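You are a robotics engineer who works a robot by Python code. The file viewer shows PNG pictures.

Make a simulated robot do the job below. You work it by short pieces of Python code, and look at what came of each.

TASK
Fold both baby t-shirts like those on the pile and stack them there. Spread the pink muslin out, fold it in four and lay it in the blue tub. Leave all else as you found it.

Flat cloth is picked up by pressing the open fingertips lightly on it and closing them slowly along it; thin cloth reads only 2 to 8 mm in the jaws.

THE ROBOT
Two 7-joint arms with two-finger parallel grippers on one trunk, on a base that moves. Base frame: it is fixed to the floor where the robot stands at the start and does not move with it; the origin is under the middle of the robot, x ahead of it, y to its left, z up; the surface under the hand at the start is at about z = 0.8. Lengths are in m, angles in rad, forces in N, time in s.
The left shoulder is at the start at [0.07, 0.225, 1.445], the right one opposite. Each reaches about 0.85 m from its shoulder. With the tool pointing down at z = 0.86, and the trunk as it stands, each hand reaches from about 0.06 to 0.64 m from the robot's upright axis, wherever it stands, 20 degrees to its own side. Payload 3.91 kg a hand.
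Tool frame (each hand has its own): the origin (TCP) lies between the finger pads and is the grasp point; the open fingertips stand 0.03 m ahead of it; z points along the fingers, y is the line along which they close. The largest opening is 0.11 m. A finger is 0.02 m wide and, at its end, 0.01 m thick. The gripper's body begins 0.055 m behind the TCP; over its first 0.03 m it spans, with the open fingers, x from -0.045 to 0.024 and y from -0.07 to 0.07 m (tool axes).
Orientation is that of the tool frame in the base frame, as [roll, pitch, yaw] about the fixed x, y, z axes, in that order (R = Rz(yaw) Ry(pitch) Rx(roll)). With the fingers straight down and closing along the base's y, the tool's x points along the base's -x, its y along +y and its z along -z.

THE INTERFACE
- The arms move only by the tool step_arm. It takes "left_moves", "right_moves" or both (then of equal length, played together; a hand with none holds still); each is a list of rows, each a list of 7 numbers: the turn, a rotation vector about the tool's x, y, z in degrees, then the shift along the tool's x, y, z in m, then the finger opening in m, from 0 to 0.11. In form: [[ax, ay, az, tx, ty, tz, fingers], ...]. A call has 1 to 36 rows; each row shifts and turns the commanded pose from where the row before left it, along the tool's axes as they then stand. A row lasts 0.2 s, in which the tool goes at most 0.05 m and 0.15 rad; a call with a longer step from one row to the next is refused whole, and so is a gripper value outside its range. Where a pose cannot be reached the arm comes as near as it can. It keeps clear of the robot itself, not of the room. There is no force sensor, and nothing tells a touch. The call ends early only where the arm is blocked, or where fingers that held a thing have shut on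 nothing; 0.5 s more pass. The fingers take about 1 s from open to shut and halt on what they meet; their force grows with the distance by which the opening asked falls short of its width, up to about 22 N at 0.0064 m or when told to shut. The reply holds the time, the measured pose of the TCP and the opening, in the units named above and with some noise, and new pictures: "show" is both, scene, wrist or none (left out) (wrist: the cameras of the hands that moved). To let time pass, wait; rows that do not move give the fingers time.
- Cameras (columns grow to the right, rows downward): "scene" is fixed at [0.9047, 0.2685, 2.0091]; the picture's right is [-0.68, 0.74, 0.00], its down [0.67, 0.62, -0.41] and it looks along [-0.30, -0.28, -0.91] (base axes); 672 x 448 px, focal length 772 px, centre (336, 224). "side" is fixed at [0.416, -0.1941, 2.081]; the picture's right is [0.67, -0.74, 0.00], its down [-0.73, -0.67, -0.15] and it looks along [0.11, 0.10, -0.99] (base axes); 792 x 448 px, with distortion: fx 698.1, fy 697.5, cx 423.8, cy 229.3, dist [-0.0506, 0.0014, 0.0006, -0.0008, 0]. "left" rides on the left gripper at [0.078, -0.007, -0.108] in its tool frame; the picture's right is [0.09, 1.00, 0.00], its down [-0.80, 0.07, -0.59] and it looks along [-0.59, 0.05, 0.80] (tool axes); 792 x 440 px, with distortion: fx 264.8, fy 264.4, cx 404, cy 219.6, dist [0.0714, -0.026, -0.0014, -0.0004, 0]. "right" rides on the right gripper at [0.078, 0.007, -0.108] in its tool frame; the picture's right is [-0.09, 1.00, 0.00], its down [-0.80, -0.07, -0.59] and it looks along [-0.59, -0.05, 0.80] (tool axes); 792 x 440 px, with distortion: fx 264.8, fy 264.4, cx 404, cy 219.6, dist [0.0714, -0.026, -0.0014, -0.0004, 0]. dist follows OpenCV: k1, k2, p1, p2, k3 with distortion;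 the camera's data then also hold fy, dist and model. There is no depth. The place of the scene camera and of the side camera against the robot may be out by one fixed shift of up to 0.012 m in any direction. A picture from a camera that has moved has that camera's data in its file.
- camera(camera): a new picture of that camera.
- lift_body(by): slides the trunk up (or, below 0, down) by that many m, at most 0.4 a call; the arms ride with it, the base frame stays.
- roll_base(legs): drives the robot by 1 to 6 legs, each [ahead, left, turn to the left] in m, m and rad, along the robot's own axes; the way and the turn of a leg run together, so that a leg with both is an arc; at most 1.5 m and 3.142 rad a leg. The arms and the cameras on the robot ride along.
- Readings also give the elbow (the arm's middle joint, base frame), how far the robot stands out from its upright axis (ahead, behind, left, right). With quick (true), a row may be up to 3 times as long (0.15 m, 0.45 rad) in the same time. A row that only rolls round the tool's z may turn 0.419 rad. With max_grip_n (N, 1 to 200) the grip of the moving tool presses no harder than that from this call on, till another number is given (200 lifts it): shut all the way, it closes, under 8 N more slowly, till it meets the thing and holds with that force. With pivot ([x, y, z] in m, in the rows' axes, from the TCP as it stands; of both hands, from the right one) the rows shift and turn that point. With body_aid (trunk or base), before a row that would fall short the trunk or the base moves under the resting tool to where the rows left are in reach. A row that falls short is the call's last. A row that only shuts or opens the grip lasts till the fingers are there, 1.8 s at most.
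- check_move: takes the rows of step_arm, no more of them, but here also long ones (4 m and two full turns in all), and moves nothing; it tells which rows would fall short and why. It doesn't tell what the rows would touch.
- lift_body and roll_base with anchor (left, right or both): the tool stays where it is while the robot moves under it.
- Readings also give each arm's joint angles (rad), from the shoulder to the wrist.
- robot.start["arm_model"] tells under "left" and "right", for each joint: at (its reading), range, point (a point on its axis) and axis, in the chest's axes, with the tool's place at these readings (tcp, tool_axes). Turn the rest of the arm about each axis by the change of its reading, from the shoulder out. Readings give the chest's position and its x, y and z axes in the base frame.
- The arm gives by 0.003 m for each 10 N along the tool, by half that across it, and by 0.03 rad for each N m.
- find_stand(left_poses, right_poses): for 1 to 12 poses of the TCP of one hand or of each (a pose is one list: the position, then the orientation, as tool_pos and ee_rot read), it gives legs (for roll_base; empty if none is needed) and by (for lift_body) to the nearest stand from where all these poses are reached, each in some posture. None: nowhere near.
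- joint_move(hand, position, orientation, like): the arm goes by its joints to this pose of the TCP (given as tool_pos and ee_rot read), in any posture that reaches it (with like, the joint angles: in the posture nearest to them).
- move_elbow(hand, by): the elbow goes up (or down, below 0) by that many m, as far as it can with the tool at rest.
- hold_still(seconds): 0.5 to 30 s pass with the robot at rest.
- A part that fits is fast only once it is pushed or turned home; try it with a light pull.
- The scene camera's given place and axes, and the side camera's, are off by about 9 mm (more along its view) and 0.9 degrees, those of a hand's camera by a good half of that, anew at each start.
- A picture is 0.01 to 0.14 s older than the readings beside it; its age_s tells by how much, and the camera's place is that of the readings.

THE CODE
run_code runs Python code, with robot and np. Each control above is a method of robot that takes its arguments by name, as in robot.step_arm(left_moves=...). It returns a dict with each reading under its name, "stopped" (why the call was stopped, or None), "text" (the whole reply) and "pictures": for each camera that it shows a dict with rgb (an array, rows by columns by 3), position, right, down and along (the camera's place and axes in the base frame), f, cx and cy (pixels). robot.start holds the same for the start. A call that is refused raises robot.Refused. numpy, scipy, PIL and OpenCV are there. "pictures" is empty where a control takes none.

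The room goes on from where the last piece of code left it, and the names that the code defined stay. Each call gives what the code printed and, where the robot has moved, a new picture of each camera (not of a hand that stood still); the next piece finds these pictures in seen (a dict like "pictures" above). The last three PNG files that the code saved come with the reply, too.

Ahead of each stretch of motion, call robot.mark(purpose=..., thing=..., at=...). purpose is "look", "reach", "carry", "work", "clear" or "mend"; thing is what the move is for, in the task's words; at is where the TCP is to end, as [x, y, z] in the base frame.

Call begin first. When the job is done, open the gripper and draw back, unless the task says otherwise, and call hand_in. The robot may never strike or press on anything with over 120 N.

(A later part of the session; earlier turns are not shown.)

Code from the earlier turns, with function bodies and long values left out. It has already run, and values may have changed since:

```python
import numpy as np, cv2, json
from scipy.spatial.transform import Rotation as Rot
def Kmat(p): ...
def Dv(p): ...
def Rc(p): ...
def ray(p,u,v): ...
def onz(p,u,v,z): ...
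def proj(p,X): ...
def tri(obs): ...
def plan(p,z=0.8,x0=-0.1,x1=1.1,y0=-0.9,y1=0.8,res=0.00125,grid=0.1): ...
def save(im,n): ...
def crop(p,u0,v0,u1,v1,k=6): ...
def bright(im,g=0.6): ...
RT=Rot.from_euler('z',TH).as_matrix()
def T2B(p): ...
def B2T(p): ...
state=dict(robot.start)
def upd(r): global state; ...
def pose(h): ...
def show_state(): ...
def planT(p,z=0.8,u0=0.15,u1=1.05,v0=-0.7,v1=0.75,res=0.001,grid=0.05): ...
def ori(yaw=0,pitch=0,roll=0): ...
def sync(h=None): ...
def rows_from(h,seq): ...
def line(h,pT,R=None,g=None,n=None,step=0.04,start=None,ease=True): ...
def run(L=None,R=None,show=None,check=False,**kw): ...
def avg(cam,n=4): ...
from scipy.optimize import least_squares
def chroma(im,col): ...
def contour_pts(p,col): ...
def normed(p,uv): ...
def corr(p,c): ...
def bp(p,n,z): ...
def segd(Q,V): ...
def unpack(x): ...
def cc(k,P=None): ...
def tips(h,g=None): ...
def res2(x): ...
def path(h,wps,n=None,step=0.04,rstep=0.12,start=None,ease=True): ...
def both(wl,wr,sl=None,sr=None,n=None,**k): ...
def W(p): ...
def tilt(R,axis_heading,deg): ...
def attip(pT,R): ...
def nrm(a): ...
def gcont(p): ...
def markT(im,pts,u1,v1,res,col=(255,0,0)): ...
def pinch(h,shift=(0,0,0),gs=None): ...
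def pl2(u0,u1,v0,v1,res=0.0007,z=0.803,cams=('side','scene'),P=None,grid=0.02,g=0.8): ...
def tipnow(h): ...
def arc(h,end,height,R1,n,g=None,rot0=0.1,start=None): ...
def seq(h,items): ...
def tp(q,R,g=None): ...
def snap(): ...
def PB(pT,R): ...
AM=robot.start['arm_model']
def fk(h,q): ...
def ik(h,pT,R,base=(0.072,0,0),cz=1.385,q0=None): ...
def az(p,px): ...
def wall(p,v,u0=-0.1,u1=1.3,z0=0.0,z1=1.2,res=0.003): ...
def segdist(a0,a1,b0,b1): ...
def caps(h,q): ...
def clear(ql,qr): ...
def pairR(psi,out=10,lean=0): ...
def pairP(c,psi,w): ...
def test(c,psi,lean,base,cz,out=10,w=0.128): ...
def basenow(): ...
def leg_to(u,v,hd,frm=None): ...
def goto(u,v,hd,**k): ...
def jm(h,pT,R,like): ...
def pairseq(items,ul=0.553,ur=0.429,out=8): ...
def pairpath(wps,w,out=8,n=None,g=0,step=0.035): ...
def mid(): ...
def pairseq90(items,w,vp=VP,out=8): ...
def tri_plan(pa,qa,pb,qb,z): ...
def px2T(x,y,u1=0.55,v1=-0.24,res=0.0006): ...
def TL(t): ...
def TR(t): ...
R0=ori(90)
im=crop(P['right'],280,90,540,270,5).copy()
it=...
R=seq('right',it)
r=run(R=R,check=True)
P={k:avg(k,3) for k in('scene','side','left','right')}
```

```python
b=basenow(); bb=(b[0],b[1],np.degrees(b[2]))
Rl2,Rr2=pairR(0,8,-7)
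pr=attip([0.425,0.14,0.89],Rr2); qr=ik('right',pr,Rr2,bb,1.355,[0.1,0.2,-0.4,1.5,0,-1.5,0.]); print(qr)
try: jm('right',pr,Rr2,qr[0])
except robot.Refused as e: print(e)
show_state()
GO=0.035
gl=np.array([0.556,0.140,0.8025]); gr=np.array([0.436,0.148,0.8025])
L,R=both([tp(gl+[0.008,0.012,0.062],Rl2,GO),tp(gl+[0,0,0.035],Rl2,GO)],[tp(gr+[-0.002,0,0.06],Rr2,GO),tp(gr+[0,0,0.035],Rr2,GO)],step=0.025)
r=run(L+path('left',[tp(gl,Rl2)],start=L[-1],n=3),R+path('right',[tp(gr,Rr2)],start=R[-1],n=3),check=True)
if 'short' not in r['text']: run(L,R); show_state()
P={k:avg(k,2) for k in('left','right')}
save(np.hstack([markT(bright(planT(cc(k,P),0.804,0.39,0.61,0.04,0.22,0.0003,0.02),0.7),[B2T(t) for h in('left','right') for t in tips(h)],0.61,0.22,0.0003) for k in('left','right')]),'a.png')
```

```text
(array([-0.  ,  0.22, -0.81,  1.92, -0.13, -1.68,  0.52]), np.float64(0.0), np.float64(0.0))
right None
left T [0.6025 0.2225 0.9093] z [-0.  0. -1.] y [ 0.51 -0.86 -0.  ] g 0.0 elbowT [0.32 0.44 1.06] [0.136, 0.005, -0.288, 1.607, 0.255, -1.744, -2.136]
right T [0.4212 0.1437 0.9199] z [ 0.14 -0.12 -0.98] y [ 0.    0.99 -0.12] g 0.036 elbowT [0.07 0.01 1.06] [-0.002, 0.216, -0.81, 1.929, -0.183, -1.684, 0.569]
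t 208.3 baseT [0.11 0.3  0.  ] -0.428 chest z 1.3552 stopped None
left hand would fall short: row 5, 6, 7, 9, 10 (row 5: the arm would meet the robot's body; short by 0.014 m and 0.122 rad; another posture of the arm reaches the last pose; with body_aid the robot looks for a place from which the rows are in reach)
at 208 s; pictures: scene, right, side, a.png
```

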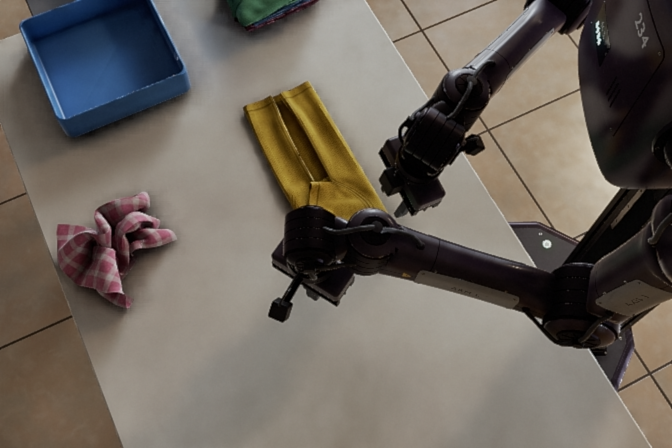

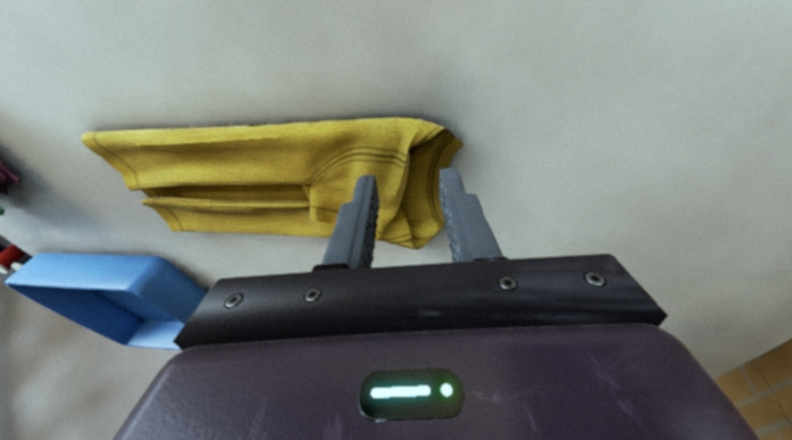

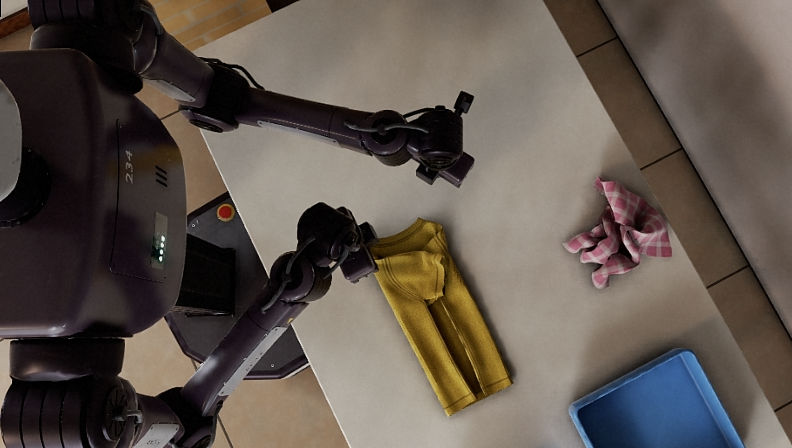

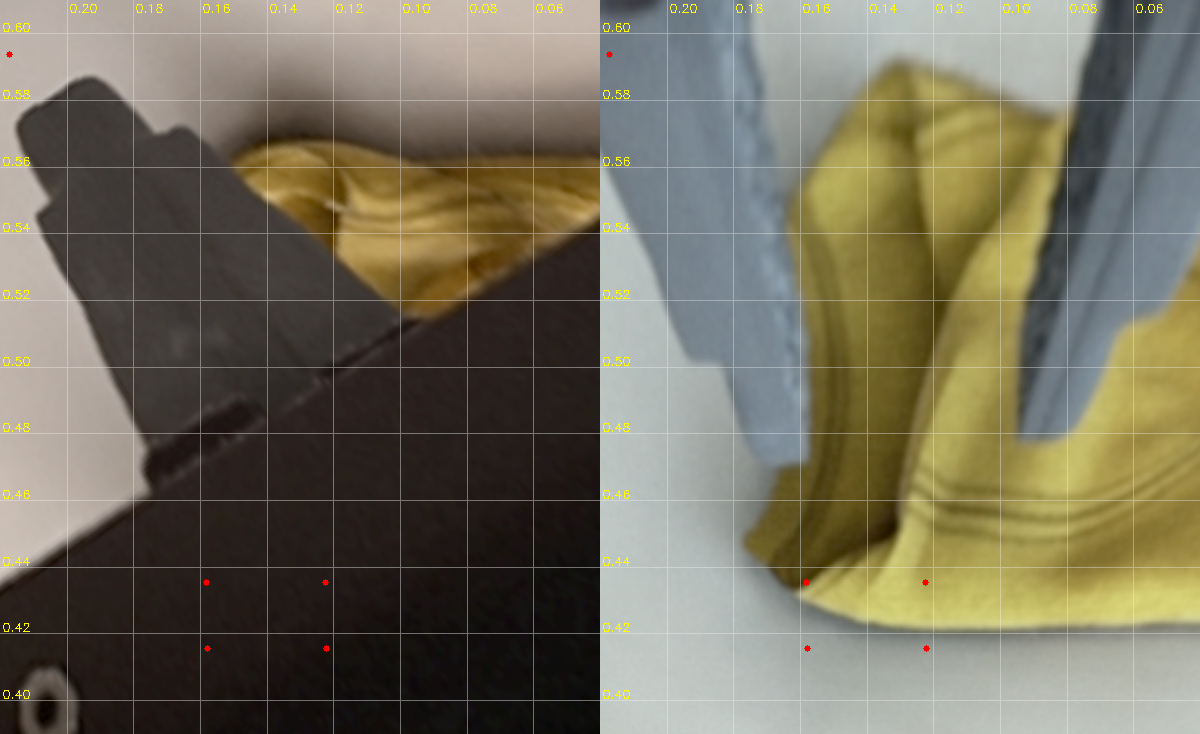

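```python
for ol,orr in((8,8),(8,14),(14,14),(0,16),(14,20)):
    A_=pairR(0,ol,-7)[0]; B_=pairR(0,orr,-7)[1]; A1=pairR(0,ol,6)[0]; B1=pairR(0,orr,6)[1]
    L,R=both([tp(gl+[0.008,0.03,0.06],A_,GO),tp(gl+[0,0,0.03],A_,GO),tp(gl,A_),tp([0.556,0.085,0.91],A1)],[tp(gr+[-0.002,0,0.06],B_,GO),tp(gr+[0,0,0.03],B_,GO),tp(gr,B_),tp([0.434,0.09,0.91],B1)],step=0.02)
    r=robot.check_move(left_moves=rows_from('left',L),right_moves=rows_from('right',R)); print(ol,orr,len(L),[l[:140] for l in r['text'].split('\n')])
```

```text
8 8 17 ["left hand would fall short: row 6, 7, 8 (row 6: the arm would meet the robot's body; short by 0.013 m and 0.105 rad; another posture of the "]
8 14 17 ["left hand would fall short: row 6, 7, 8 (row 6: the arm would meet the robot's body; short by 0.013 m and 0.105 rad; another posture of the "]
14 14 18 ["left hand would fall short: row 6, 7, 8, 10, 18 (row 6: the arm would meet the robot's body; short by 0.012 m and 0.105 rad; another posture"]
0 16 17 ["left hand would fall short: row 16, 17 (row 16: the arm would meet the robot's body; short by 0.018 m and 0.017 rad; another posture of the "]
14 20 18 ["left hand would fall short: row 6, 7, 8, 10, 18 (row 6: the arm would meet the robot's body; short by 0.012 m and 0.105 rad; another posture"]
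at 208 s; pictures: scene, side
```

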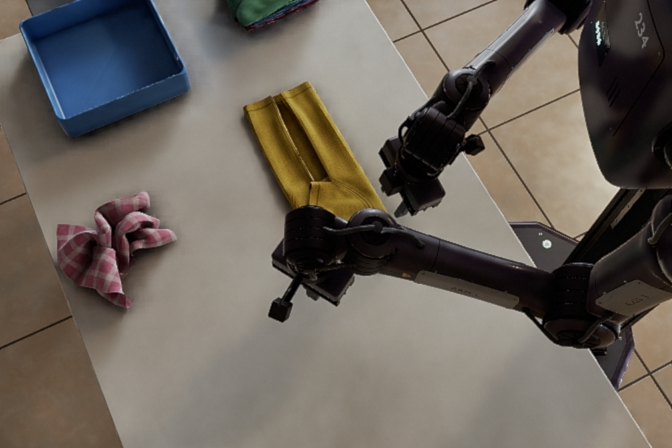

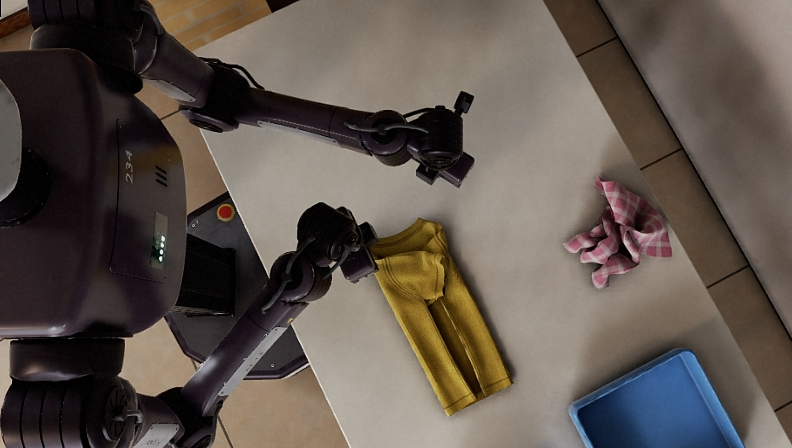

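```python
r=upd(robot.move_elbow(hand='left',by=0.24)); sync('left'); show_state()
L,R=both([tp(gl+[0.008,0.02,0.06],Rl2,GO),tp(gl+[0,0,0.035],Rl2,GO)],[tp(gr+[-0.002,0,0.06],Rr2,GO),tp(gr+[0,0,0.035],Rr2,GO)],step=0.025)
Rl1,Rr1=pairR(0,8,6)
L2,R2=both([tp(gl,Rl2),tp([0.556,0.085,0.91],Rl1)],[tp(gr,Rr2),tp([0.434,0.09,0.91],Rr1)],sl=L[-1],sr=R[-1],step=0.02)
r=run(L+L2,R+R2,check=True)
if 'short' not in r['text']:
    run(L,R); show_state()
    P={k:avg(k,2) for k in('left','right')}
    save(np.hstack([markT(bright(planT(cc(k,P),0.804,0.39,0.61,0.04,0.22,0.0003,0.02),0.7),[B2T(t) for h in('left','right') for t in tips(h)],0.61,0.22,0.0003) for k in('left','right')]),'a.png')
```

```text
left T [0.6027 0.2223 0.9091] z [-0.  0. -1.] y [ 0.51 -0.86 -0.  ] g 0.0 elbowT [0.38 0.45 1.08] [0.323, 0.11, -0.618, 1.447, 1.276, -1.855, -2.864]
right T [0.4216 0.1438 0.9193] z [ 0.14 -0.12 -0.98] y [ 0.    0.99 -0.12] g 0.036 elbowT [0.07 0.01 1.06] [-0.002, 0.216, -0.812, 1.929, -0.183, -1.686, 0.571]
t 209.8 baseT [0.11 0.3  0.  ] -0.428 chest z 1.3543 stopped None
left hand would fall short: row 6, 7, 8, 9, 10, 18 (row 6: the arm would meet the robot's body; short by 0.004 m and 0.035 rad; another posture of the arm reaches the last pose; with body_aid the robot looks for a place from which the rows are in reach)
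right hand would fall short: row 18 (row 18: the arm would meet the robot's body; short by 0.014 m and 0.017 rad; another posture of the arm reaches the last pose; with body_aid the robot looks for a place from which the rows are in reach)
at 210 s; pictures: scene, side
```

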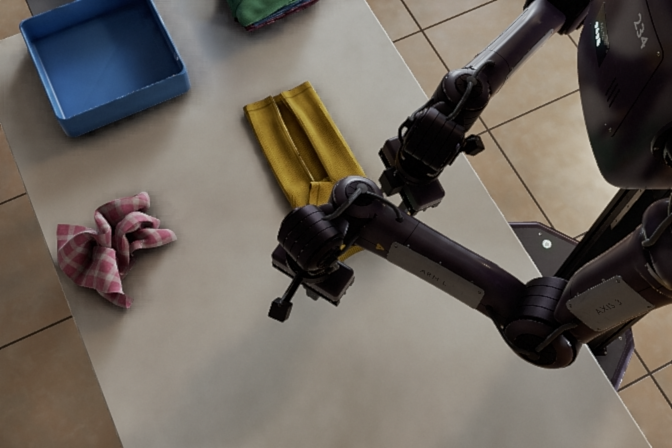

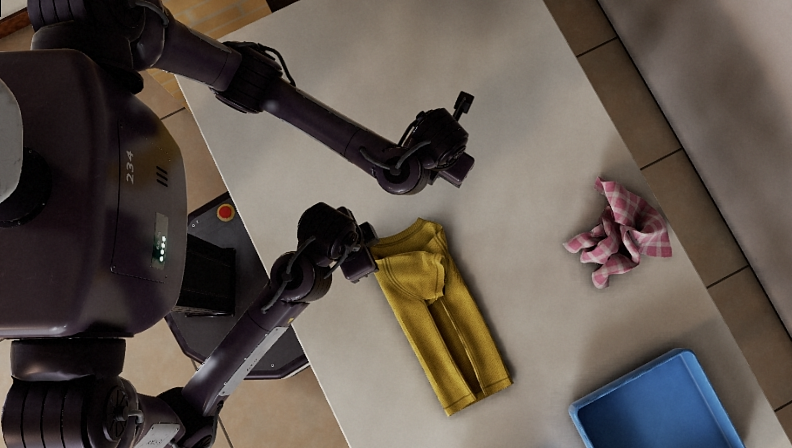

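```python
def ikq3(h,pT,R,base,cz,q0):
    Rb=Rot.from_euler('z',base[2],degrees=True).as_matrix()
    p=Rb.T@(np.array(pT)-[base[0],base[1],cz])-[0.005,0,0]; Rm=Rb.T@RT.T@R.as_matrix(); rg=np.array(AM[h]['range']); q0=np.array(q0,float)
    def f(q):
        a,b,_=fk(h,q); return np.r_[(a-p)*100,Rot.from_matrix(b.T@Rm).as_rotvec()*20,(q[2]-q0[2])*3]
    o=least_squares(f,q0,bounds=(rg[:,0]+.02,rg[:,1]-.02)); return o.x,o.cost
def devi(h,q0,q1):
    a=fk(h,q0)[0];e=fk(h,q1)[0]; ps=[fk(h,q0+(q1-q0)*t)[0] for t in np.linspace(0,1,11)]
    return round(max(segdist(a,e,p_,p_) for p_ in ps),3),round(min(p_[2] for p_ in ps)-min(a[2],e[2]),3),round(min(clear(q0+(q1-q0)*t,np.array(state['right_joint angles'])) for t in np.linspace(0,1,11)),3)
q0=np.array(state['left_joint angles']); opts=[]
for tip_ in([0.565,0.165,0.88],[0.565,0.165,0.865]):
  for q3 in(-1.2,-1.5,-1.8,-2.05):
    tg=attip(tip_,Rl2); q1,cst=ikq3('left',tg,Rl2,bb,1.355,[1.2,0.2,q3,1.2,-1.2,0.0,-0.1]); print(tip_,q1.round(2),round(cst,3),devi('left',q0,q1)); opts.append((tg,q1))
```

```text
[0.565, 0.165, 0.88] [ 0.93  0.41 -1.2   1.3  -1.41 -0.4  -0.43] 0.0 (np.float64(0.19), np.float64(0.0), np.float64(0.032))
[0.565, 0.165, 0.88] [ 1.11  0.44 -1.5   1.34 -1.27 -0.2  -0.33] 0.0 (np.float64(0.221), np.float64(0.0), np.float64(0.032))
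[0.565, 0.165, 0.88] [ 1.3   0.43 -1.8   1.39 -1.1  -0.02 -0.2 ] 0.0 (np.float64(0.256), np.float64(0.0), np.float64(0.03))
[0.565, 0.165, 0.88] [ 1.46  0.38 -2.05  1.43 -0.93  0.12 -0.08] 0.0 (np.float64(0.288), np.float64(0.0), np.float64(0.021))
[0.565, 0.165, 0.865] [ 0.91  0.4  -1.2   1.26 -1.38 -0.41 -0.47] 0.0 (np.float64(0.187), np.float64(-0.0), np.float64(0.032))
[0.565, 0.165, 0.865] [ 1.08  0.43 -1.5   1.31 -1.24 -0.21 -0.36] 0.0 (np.float64(0.219), np.float64(0.0), np.float64(0.032))
[0.565, 0.165, 0.865] [ 1.27  0.41 -1.8   1.35 -1.08 -0.03 -0.23] 0.0 (np.float64(0.253), np.float64(0.0), np.float64(0.029))
[0.565, 0.165, 0.865] [ 1.42  0.37 -2.05  1.39 -0.92  0.11 -0.1 ] 0.0 (np.float64(0.286), np.float64(-0.0), np.float64(0.019))
at 210 s; pictures: none, as the robot has not moved
```

```python
try: jm('left',opts[0][0],Rl2,opts[0][1])
except robot.Refused as e: print(e)
show_state()
L,R=both([tp(gl+[0.002,0.006,0.055],Rl2,GO),tp(gl+[0,0,0.033],Rl2,GO)],[tp(gr+[-0.002,0,0.06],Rr2,GO),tp(gr+[0,0,0.033],Rr2,GO)],step=0.018)
L2,R2=both([tp(gl,Rl2),tp([0.556,0.09,0.91],Rl1)],[tp(gr,Rr2),tp([0.434,0.095,0.91],Rr1)],sl=L[-1],sr=R[-1],step=0.02)
r=run(L+L2,R+R2,check=True); print(len(L),len(L2))
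```

```text
left None
left T [0.5692 0.1692 0.9092] z [-0.14 -0.12 -0.98] y [-0.   -0.99  0.12] g 0.0 elbowT [0.53 0.48 1.2 ] [0.974, 0.445, -1.278, 1.346, -1.379, -0.349, -0.391]
right T [0.4216 0.1443 0.9198] z [ 0.14 -0.12 -0.98] y [-0.    0.99 -0.12] g 0.036 elbowT [0.07 0.01 1.06] [0.007, 0.227, -0.834, 1.932, -0.12, -1.684, 0.531]
t 213.9 baseT [0.11 0.3  0.  ] -0.428 chest z 1.3545 stopped None
right hand would fall short: row 13 (row 13: the arm would meet the robot's body; short by 0.013 m and 0.017 rad; another posture of the arm reaches the last pose; with body_aid the robot looks for a place from which the rows are in reach)
4 9
at 214 s; pictures: scene, left, side
```

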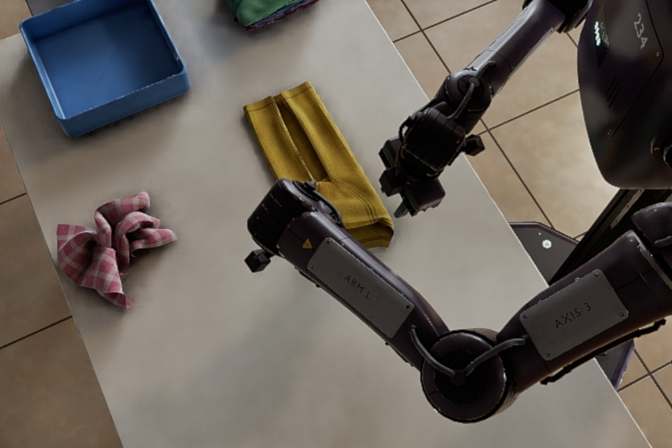

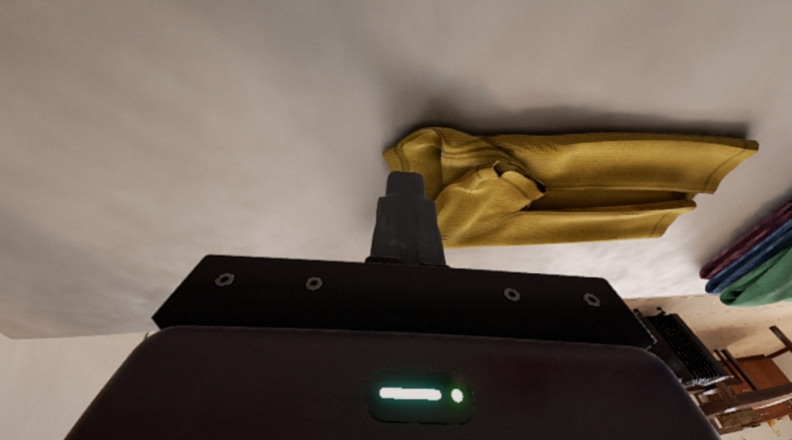

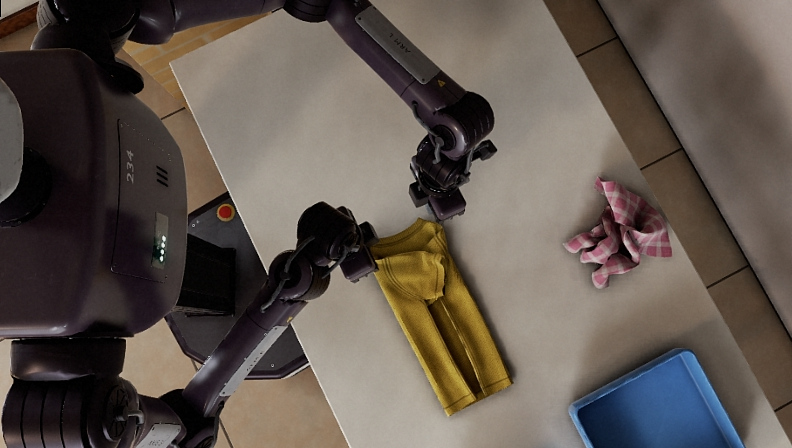

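```python
gl=np.array([0.555,0.139,0.8025]); gr=np.array([0.437,0.146,0.8025])
L,R=both([tp(gl+[0.004,0.012,0.06],Rl2,GO),tp(gl+[0,0,0.035],Rl2,GO),tp(gl,Rl2,GO)],[tp(gr+[-0.003,0,0.06],Rr2,GO),tp(gr+[0,0,0.035],Rr2,GO),tp(gr,Rr2,GO)],step=0.014)
L=[(p_,R_,GO) for p_,R_,_ in L]
r=run(L,R,check=True)
if 'short' not in r['text']: run(L,R); show_state()
P={k:avg(k,2) for k in('left','right')}
save(np.hstack([bright(crop(P['left'],310,100,500,270,4),0.55),bright(crop(P['right'],310,100,500,270,4),0.8)]),'a.png')
```

```text
every row is in reach
left err mm [ 0.  -1.1  1.6] deg 0.3 g 0.0353
right err mm [ 0.4 -1.3  2.1] deg 0.2 g 0.0346
left T [0.5592 0.1415 0.8336] z [-0.14 -0.12 -0.98] y [-0.   -0.99  0.12] g 0.0353 elbowT [0.52 0.43 1.19] [0.965, 0.293, -1.463, 1.084, -1.159, -0.288, -0.496]
right T [0.4332 0.1483 0.8341] z [ 0.14 -0.12 -0.98] y [-0.    0.99 -0.12] g 0.0346 elbowT [0.09 0.01 1.06] [0.065, 0.216, -0.909, 1.655, -0.096, -1.456, 0.576]
t 216.4 baseT [0.11 0.3  0.  ] -0.428 chest z 1.3545 stopped None
at 217 s; pictures: scene, right, left, side, a.png
```

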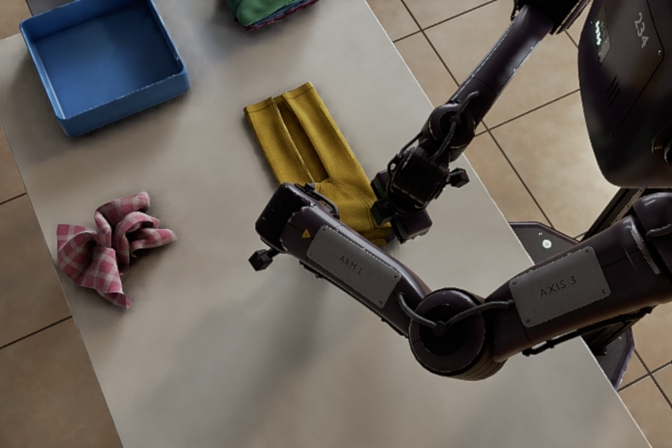

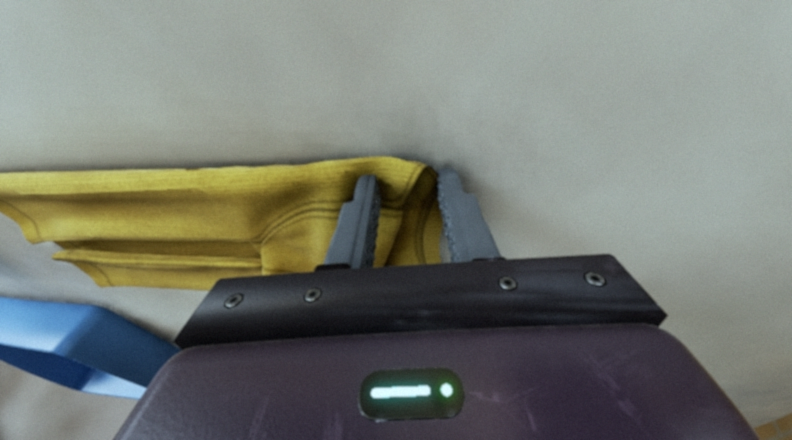

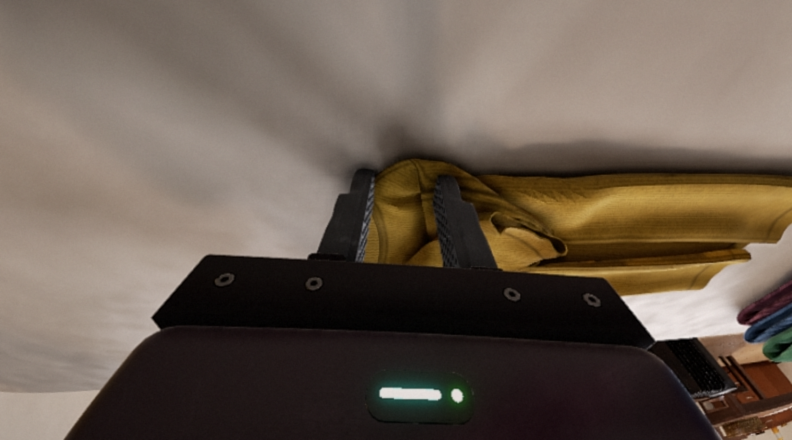

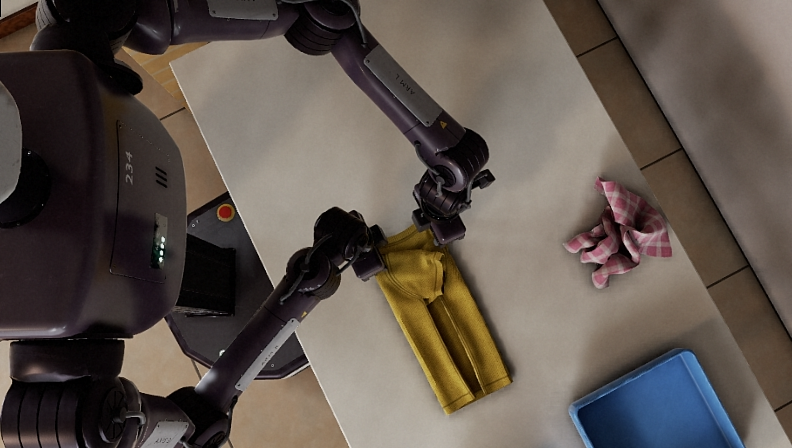

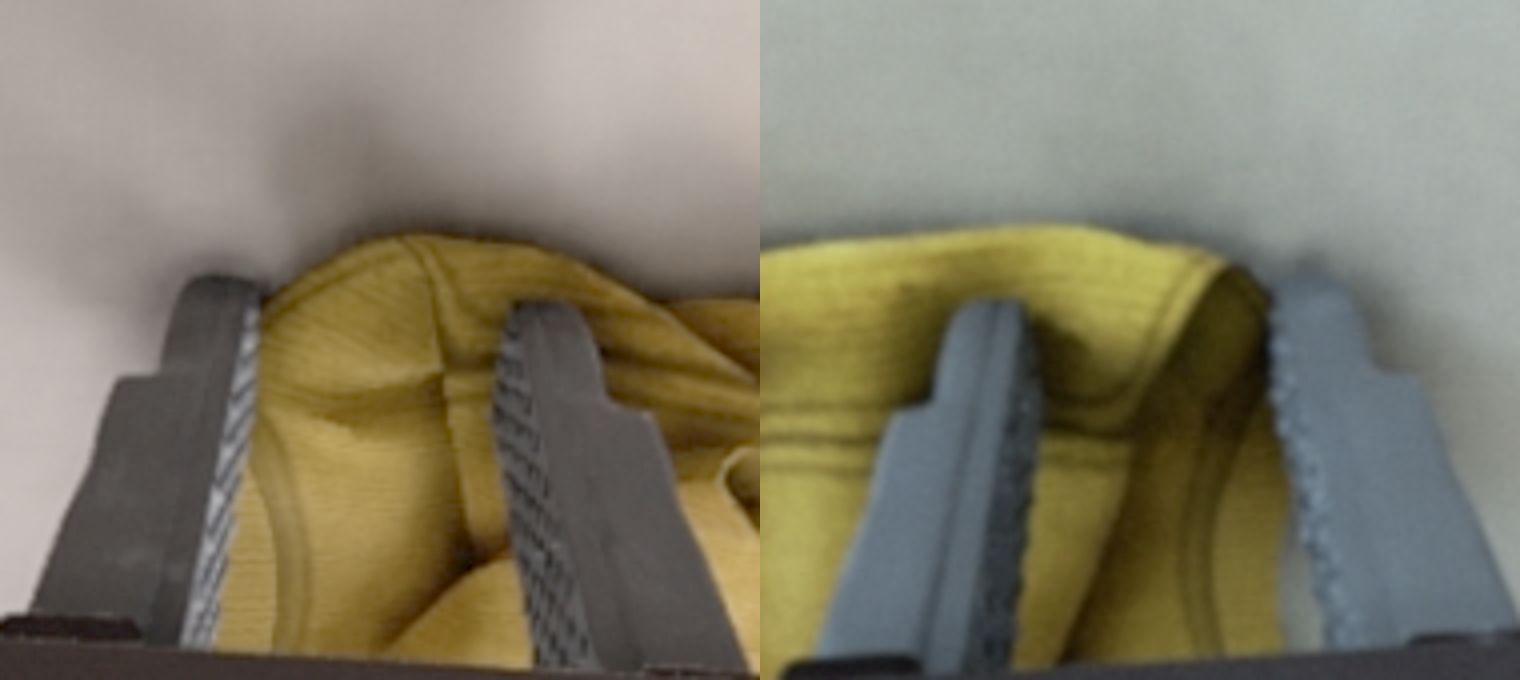

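```python
robot.mark(purpose='work',thing='yellow t-shirt: fold the top half onto the hem',at=W([0.495,-0.135,0.85]))
run(pinch('left',[0,-0.012,-0.001]),pinch('right',[0,-0.012,-0.001]))
print(tipnow('left'),tipnow('right'))
if min(state['left_grip_width'],state['right_grip_width'])>0.003:
    upd(robot.lift_body(by=0.03)); sync()
    L,R=both([tp([0.556,0.112,0.868],pairR(0,8,0)[0]),tp([0.557,0.08,0.908],Rl1)],[tp([0.435,0.118,0.868],pairR(0,8,0)[1]),tp([0.433,0.084,0.908],Rr1)],step=0.02)
    r=run(L,R,check=True)
    if 'short' not in r['text']: run(L,R)
show_state()
P={k:avg(k,2) for k in('side','left','right')}
save(np.hstack([bright(crop(P['left'],330,100,520,270,4),0.55),bright(crop(P['right'],290,100,480,270,4),0.8)]),'a.png')
save(np.hstack([bright(planT(cc(k,P),0.803,0.39,0.61,-0.22,0.0,0.0005,0.02),0.6) for k in('left','right','side')]),'b.png')
```

```text
left err mm [ 0.2 -1.2  2.6] deg 0.4 g 0.0043
right err mm [1.2 2.1 2.6] deg 0.3 g 0.0074
[0.555  0.127  0.8015] [0.437  0.134  0.8015]
every row is in reach
left err mm [-0.1  0.2  0.2] deg 0.1 g 0.0026
right err mm [-1.6  0.3  0.1] deg 0.5 g 0.0062
left T [0.561  0.0771 0.9377] z [-0.14  0.1  -0.98] y [ 0.   -0.99 -0.1 ] g 0.0026 elbowT [0.5  0.31 1.28] [1.194, -0.112, -1.552, 0.648, -1.452, -0.183, -0.377]
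right T [0.4272 0.0812 0.9376] z [ 0.15  0.1  -0.98] y [0.   0.99 0.11] g 0.0062 elbowT [0.04 0.11 1.09] [-0.243, -0.079, -0.262, 1.934, -0.339, -1.59, 0.147]
t 222.6 baseT [0.11 0.3  0.  ] -0.428 chest z 1.3851 stopped None
at 223 s; pictures: scene, right, left, side, a.png, b.png
```

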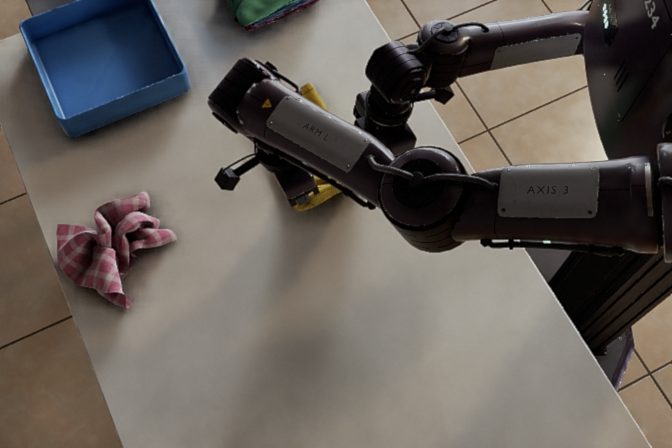

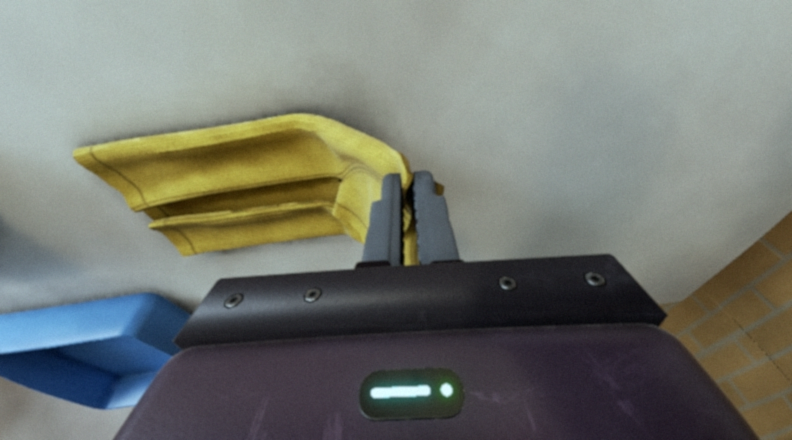

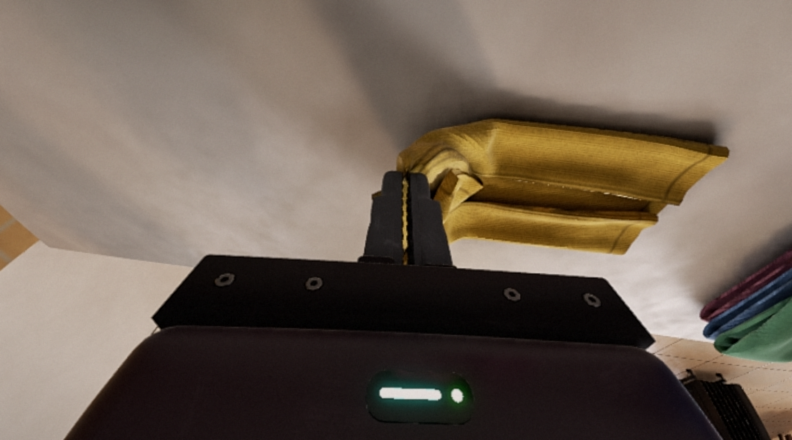

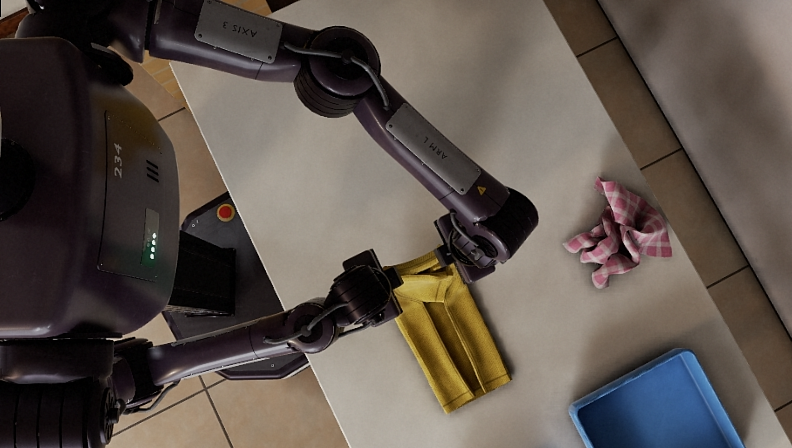

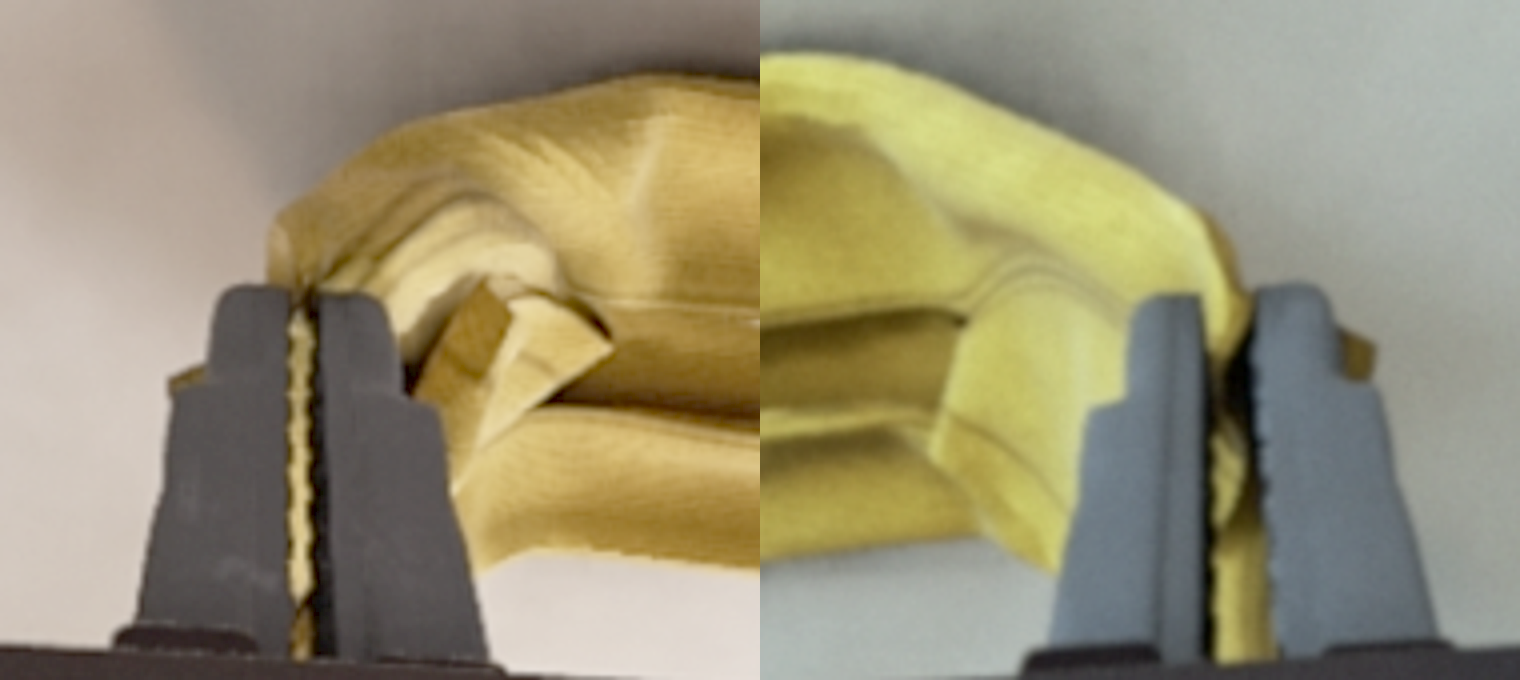

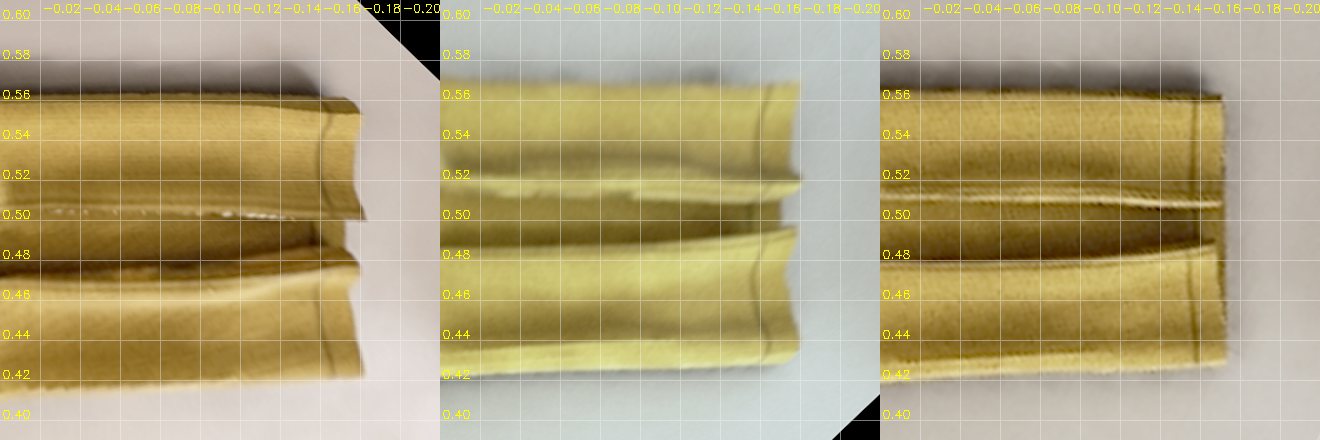

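```python
b=basenow(); goto(b[0],b[1]-0.168,np.degrees(b[2])); print(tipnow('left'),tipnow('right'))
b=basenow(); goto(b[0]-0.004,b[1]-0.145,np.degrees(b[2]),anchor='both'); print(tipnow('left'),tipnow('right')); show_state()
if min(state['left_grip_width'],state['right_grip_width'])>0.0012:
  for lean in(20,15,10):
    Rl3,Rr3=pairR(0,8,lean); Rlm,Rrm=pairR(0,8,(lean+6)/2)
    L,R=both([tp([0.557,-0.121,0.872],Rlm),tp([0.557,-0.138,0.826],Rl3)],[tp([0.434,-0.119,0.872],Rrm),tp([0.434,-0.135,0.826],Rr3)],step=0.018)
    r=run(L,R,check=True)
    if 'short' not in r['text']: run(L,R); show_state(); break
P={k:avg(k,2) for k in('side','scene','left','right')}
save(np.hstack([bright(planT(cc(k,P),0.81,0.37,0.61,-0.22,0.04,0.0005,0.02),0.6) for k in('left','right','scene')]),'b.png')
```

```text
base [ 0.112  0.129 -0.435] None
[ 0.55794968 -0.08847538  0.90815586] [ 0.43272628 -0.08392203  0.90779836]
base [ 0.108 -0.017 -0.429] None
[ 0.55463658 -0.08939745  0.90854972] [ 0.42996712 -0.08516461  0.90799198]
left T [ 0.5588 -0.0924  0.9381] z [-0.14  0.1  -0.99] y [-0.   -0.99 -0.1 ] g 0.0026 elbowT [0.54 0.15 1.27] [1.141, 0.452, -1.55, 1.372, -1.457, -0.232, -0.22]
right T [ 0.4255 -0.0883  0.9375] z [ 0.15  0.1  -0.98] y [0.01 0.99 0.11] g 0.0062 elbowT [ 0.06 -0.24  1.08] [-0.094, 0.035, -0.787, 1.827, -0.175, -1.56, 0.539]
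t 228.3 baseT [ 0.108 -0.017  0.   ] -0.429 chest z 1.3853 stopped None
every row is in reach
left err mm [ 0.3 -2.5 -0.4] deg 0.3 g 0.0026
right err mm [ 0.2 -1.   0.1] deg 0.3 g 0.0062
left T [ 0.5615 -0.1506  0.8535] z [-0.14  0.34 -0.93] y [ 0.   -0.94 -0.35] g 0.0026 elbowT [ 0.44 -0.04  1.25] [1.096, -0.323, -2.292, 0.276, -1.349, 0.367, -0.37]
right T [ 0.4301 -0.1462  0.854 ] z [ 0.14  0.33 -0.93] y [-0.    0.94  0.34] g 0.0062 elbowT [ 0.06 -0.19  1.09] [-0.188, -0.147, -0.229, 1.578, -0.73, -1.297, 0.497]
t 231.7 baseT [ 0.108 -0.017  0.   ] -0.429 chest z 1.3858 stopped None
at 232 s; pictures: scene, right, left, side, b.png
```

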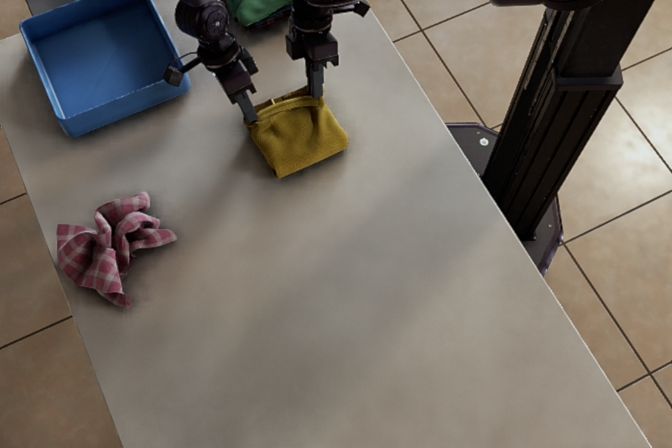

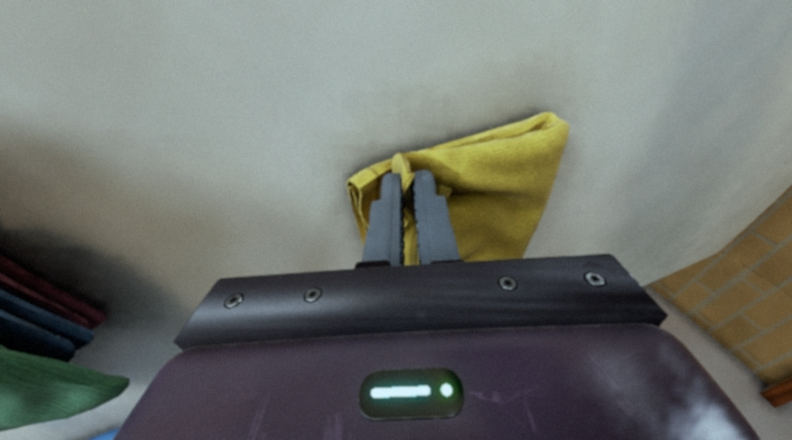

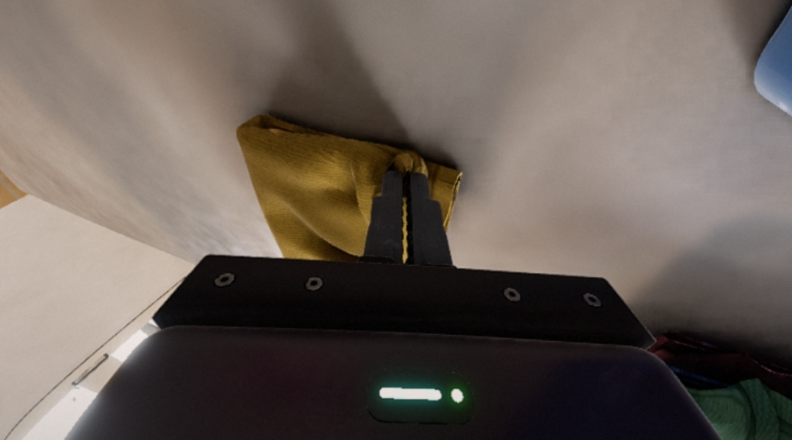

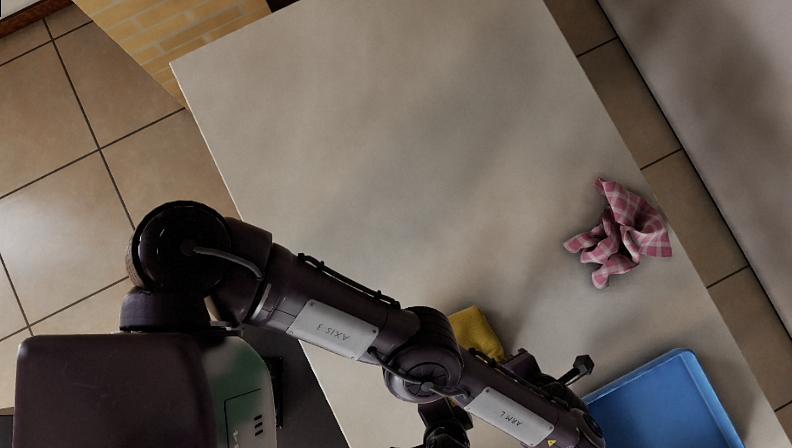

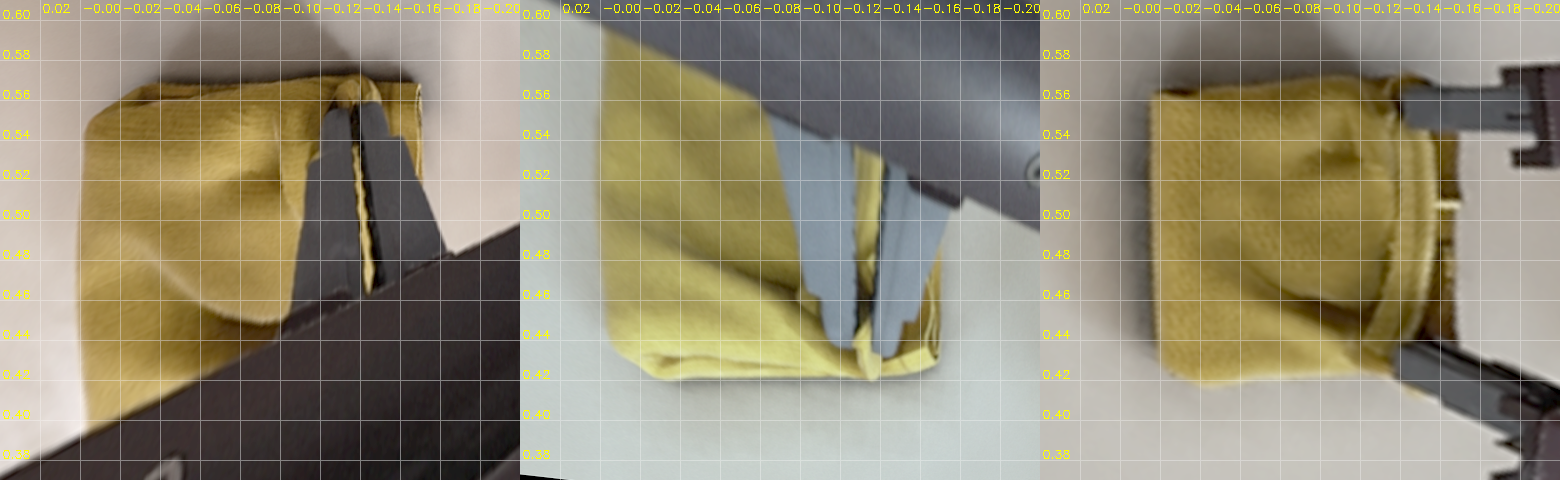

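```python
robot.mark(purpose='clear',thing='yellow t-shirt: let go of the shoulders',at=W([0.495,-0.18,0.88]))
L,R=pairseq([(-0.139,0.822,20,0),(-0.139,0.821,19,0.02),(-0.139,0.821,19,0.022),(-0.141,0.822,18,0.022),(-0.149,0.823,15,0.022),(-0.160,0.825,11,0.022),(-0.172,0.829,7,0.022),(-0.181,0.838,4,0.026),(-0.183,0.852,1,0.03)],0.556,0.435)
r=run(L,R,check=True)
if 'short' not in r['text']: run(L,R); show_state()
P={k:avg(k,3) for k in('side','scene','left','right')}
save(np.hstack([bright(planT(cc(k,P),0.815,0.37,0.61,-0.22,0.04,0.0005,0.02),0.6) for k in('left','right','scene')]),'b.png')
```

```text
every row is in reach
left err mm [-0.2 -1.8  0.4] deg 0.3 g 0.0298
right err mm [-0.2 -1.3 -0. ] deg 0.3 g 0.0302
left T [ 0.56   -0.1853  0.8821] z [-0.14  0.02 -0.99] y [-0.   -1.   -0.02] g 0.0298 elbowT [0.53 0.04 1.3 ] [1.328, 0.086, -2.087, 1.045, -1.019, 0.175, -0.103]
right T [ 0.4306 -0.1848  0.8817] z [ 0.14  0.02 -0.99] y [-0.    1.    0.02] g 0.0302 elbowT [ 0.06 -0.27  1.08] [-0.077, 0.124, -0.571, 1.726, -0.475, -1.435, 0.625]
t 240.3 baseT [ 0.108 -0.017  0.   ] -0.429 chest z 1.3846 stopped None
at 240 s; pictures: scene, right, left, side, b.png
```

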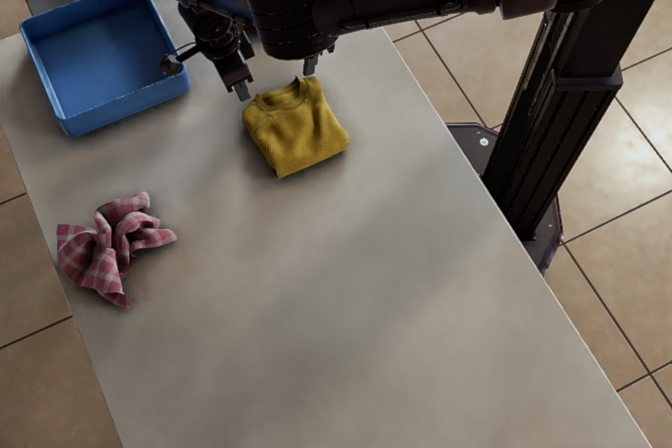

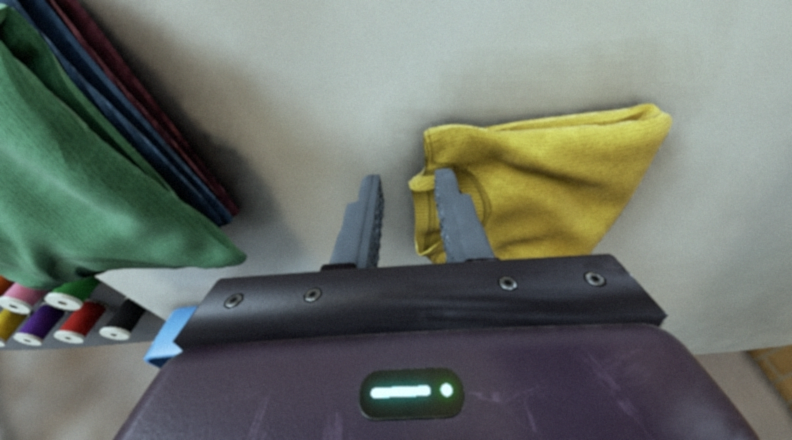

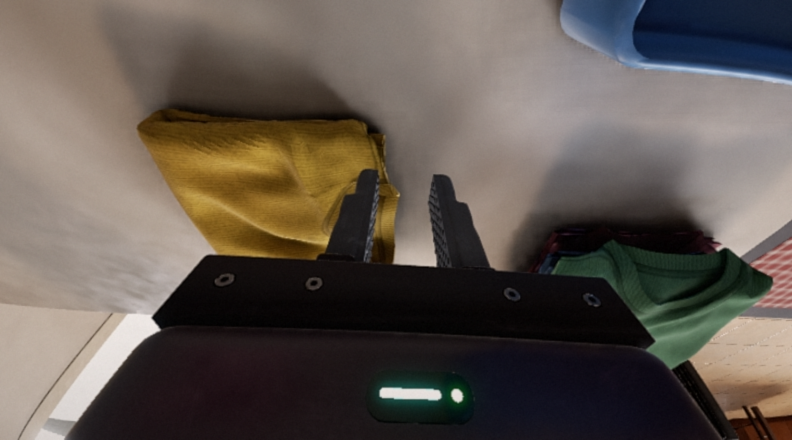

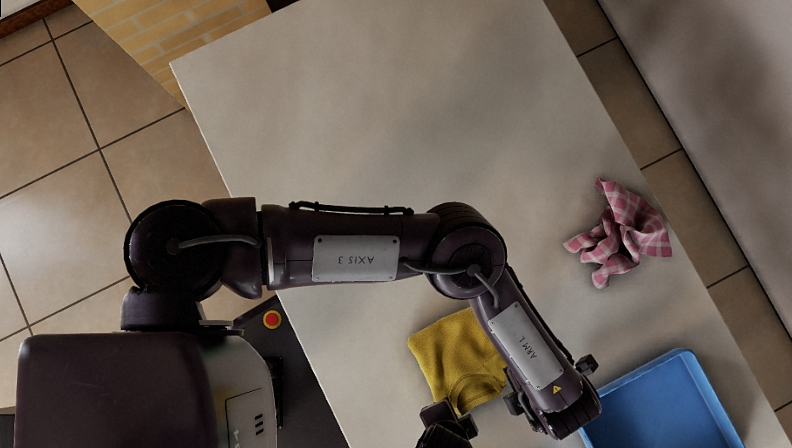

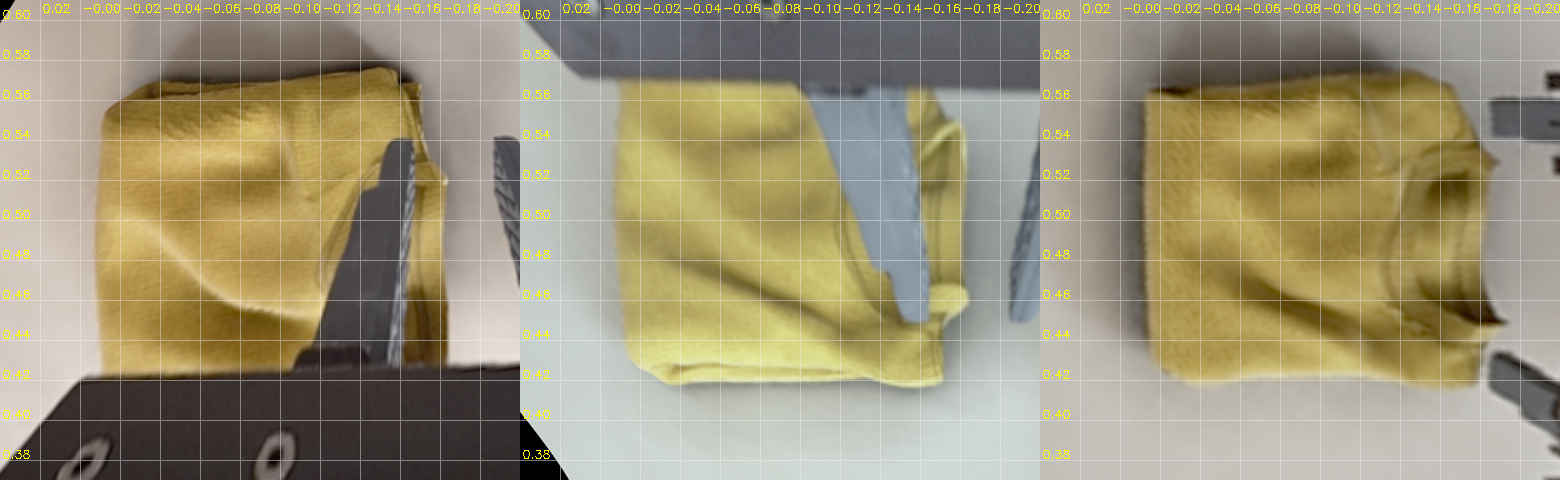

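```python
robot.mark(purpose='reach',thing='folded yellow t-shirt, shoulders and hem',at=W([0.495,-0.16,0.835]))
UL,UR=0.551,0.439
items=[(-0.173,0.853,4,0.04),(-0.162,0.846,8,0.042),(-0.157,0.832,11,0.042),(-0.156,0.818,12,0.042),(-0.156,0.809,12,0.042),(-0.156,0.8058,12,0.042),(-0.156,0.8058,12,0.042)]
R=pairseq(items,UL,UR)[1]; L=pairseq([(v+0.003,z_,l_,g_) for v,z_,l_,g_ in items],UL,UR)[0]
r=run(L,R,check=True)
if 'short' not in r['text']:
    run(L,R)
    P={k:robot.camera(camera=k)['pictures'][k] for k in('left','right')}
    save(np.hstack([bright(crop(P['left'],310,100,500,270,4),0.55),bright(crop(P['right'],310,100,500,270,4),0.8)]),'b.png')
```

```text
every row is in reach
left err mm [ 0.1 -1.5  1.5] deg 0.2 g 0.0413
right err mm [-0.4 -1.3  1.8] deg 0.4 g 0.0422
at 242 s; pictures: scene, right, left, side, b.png
```

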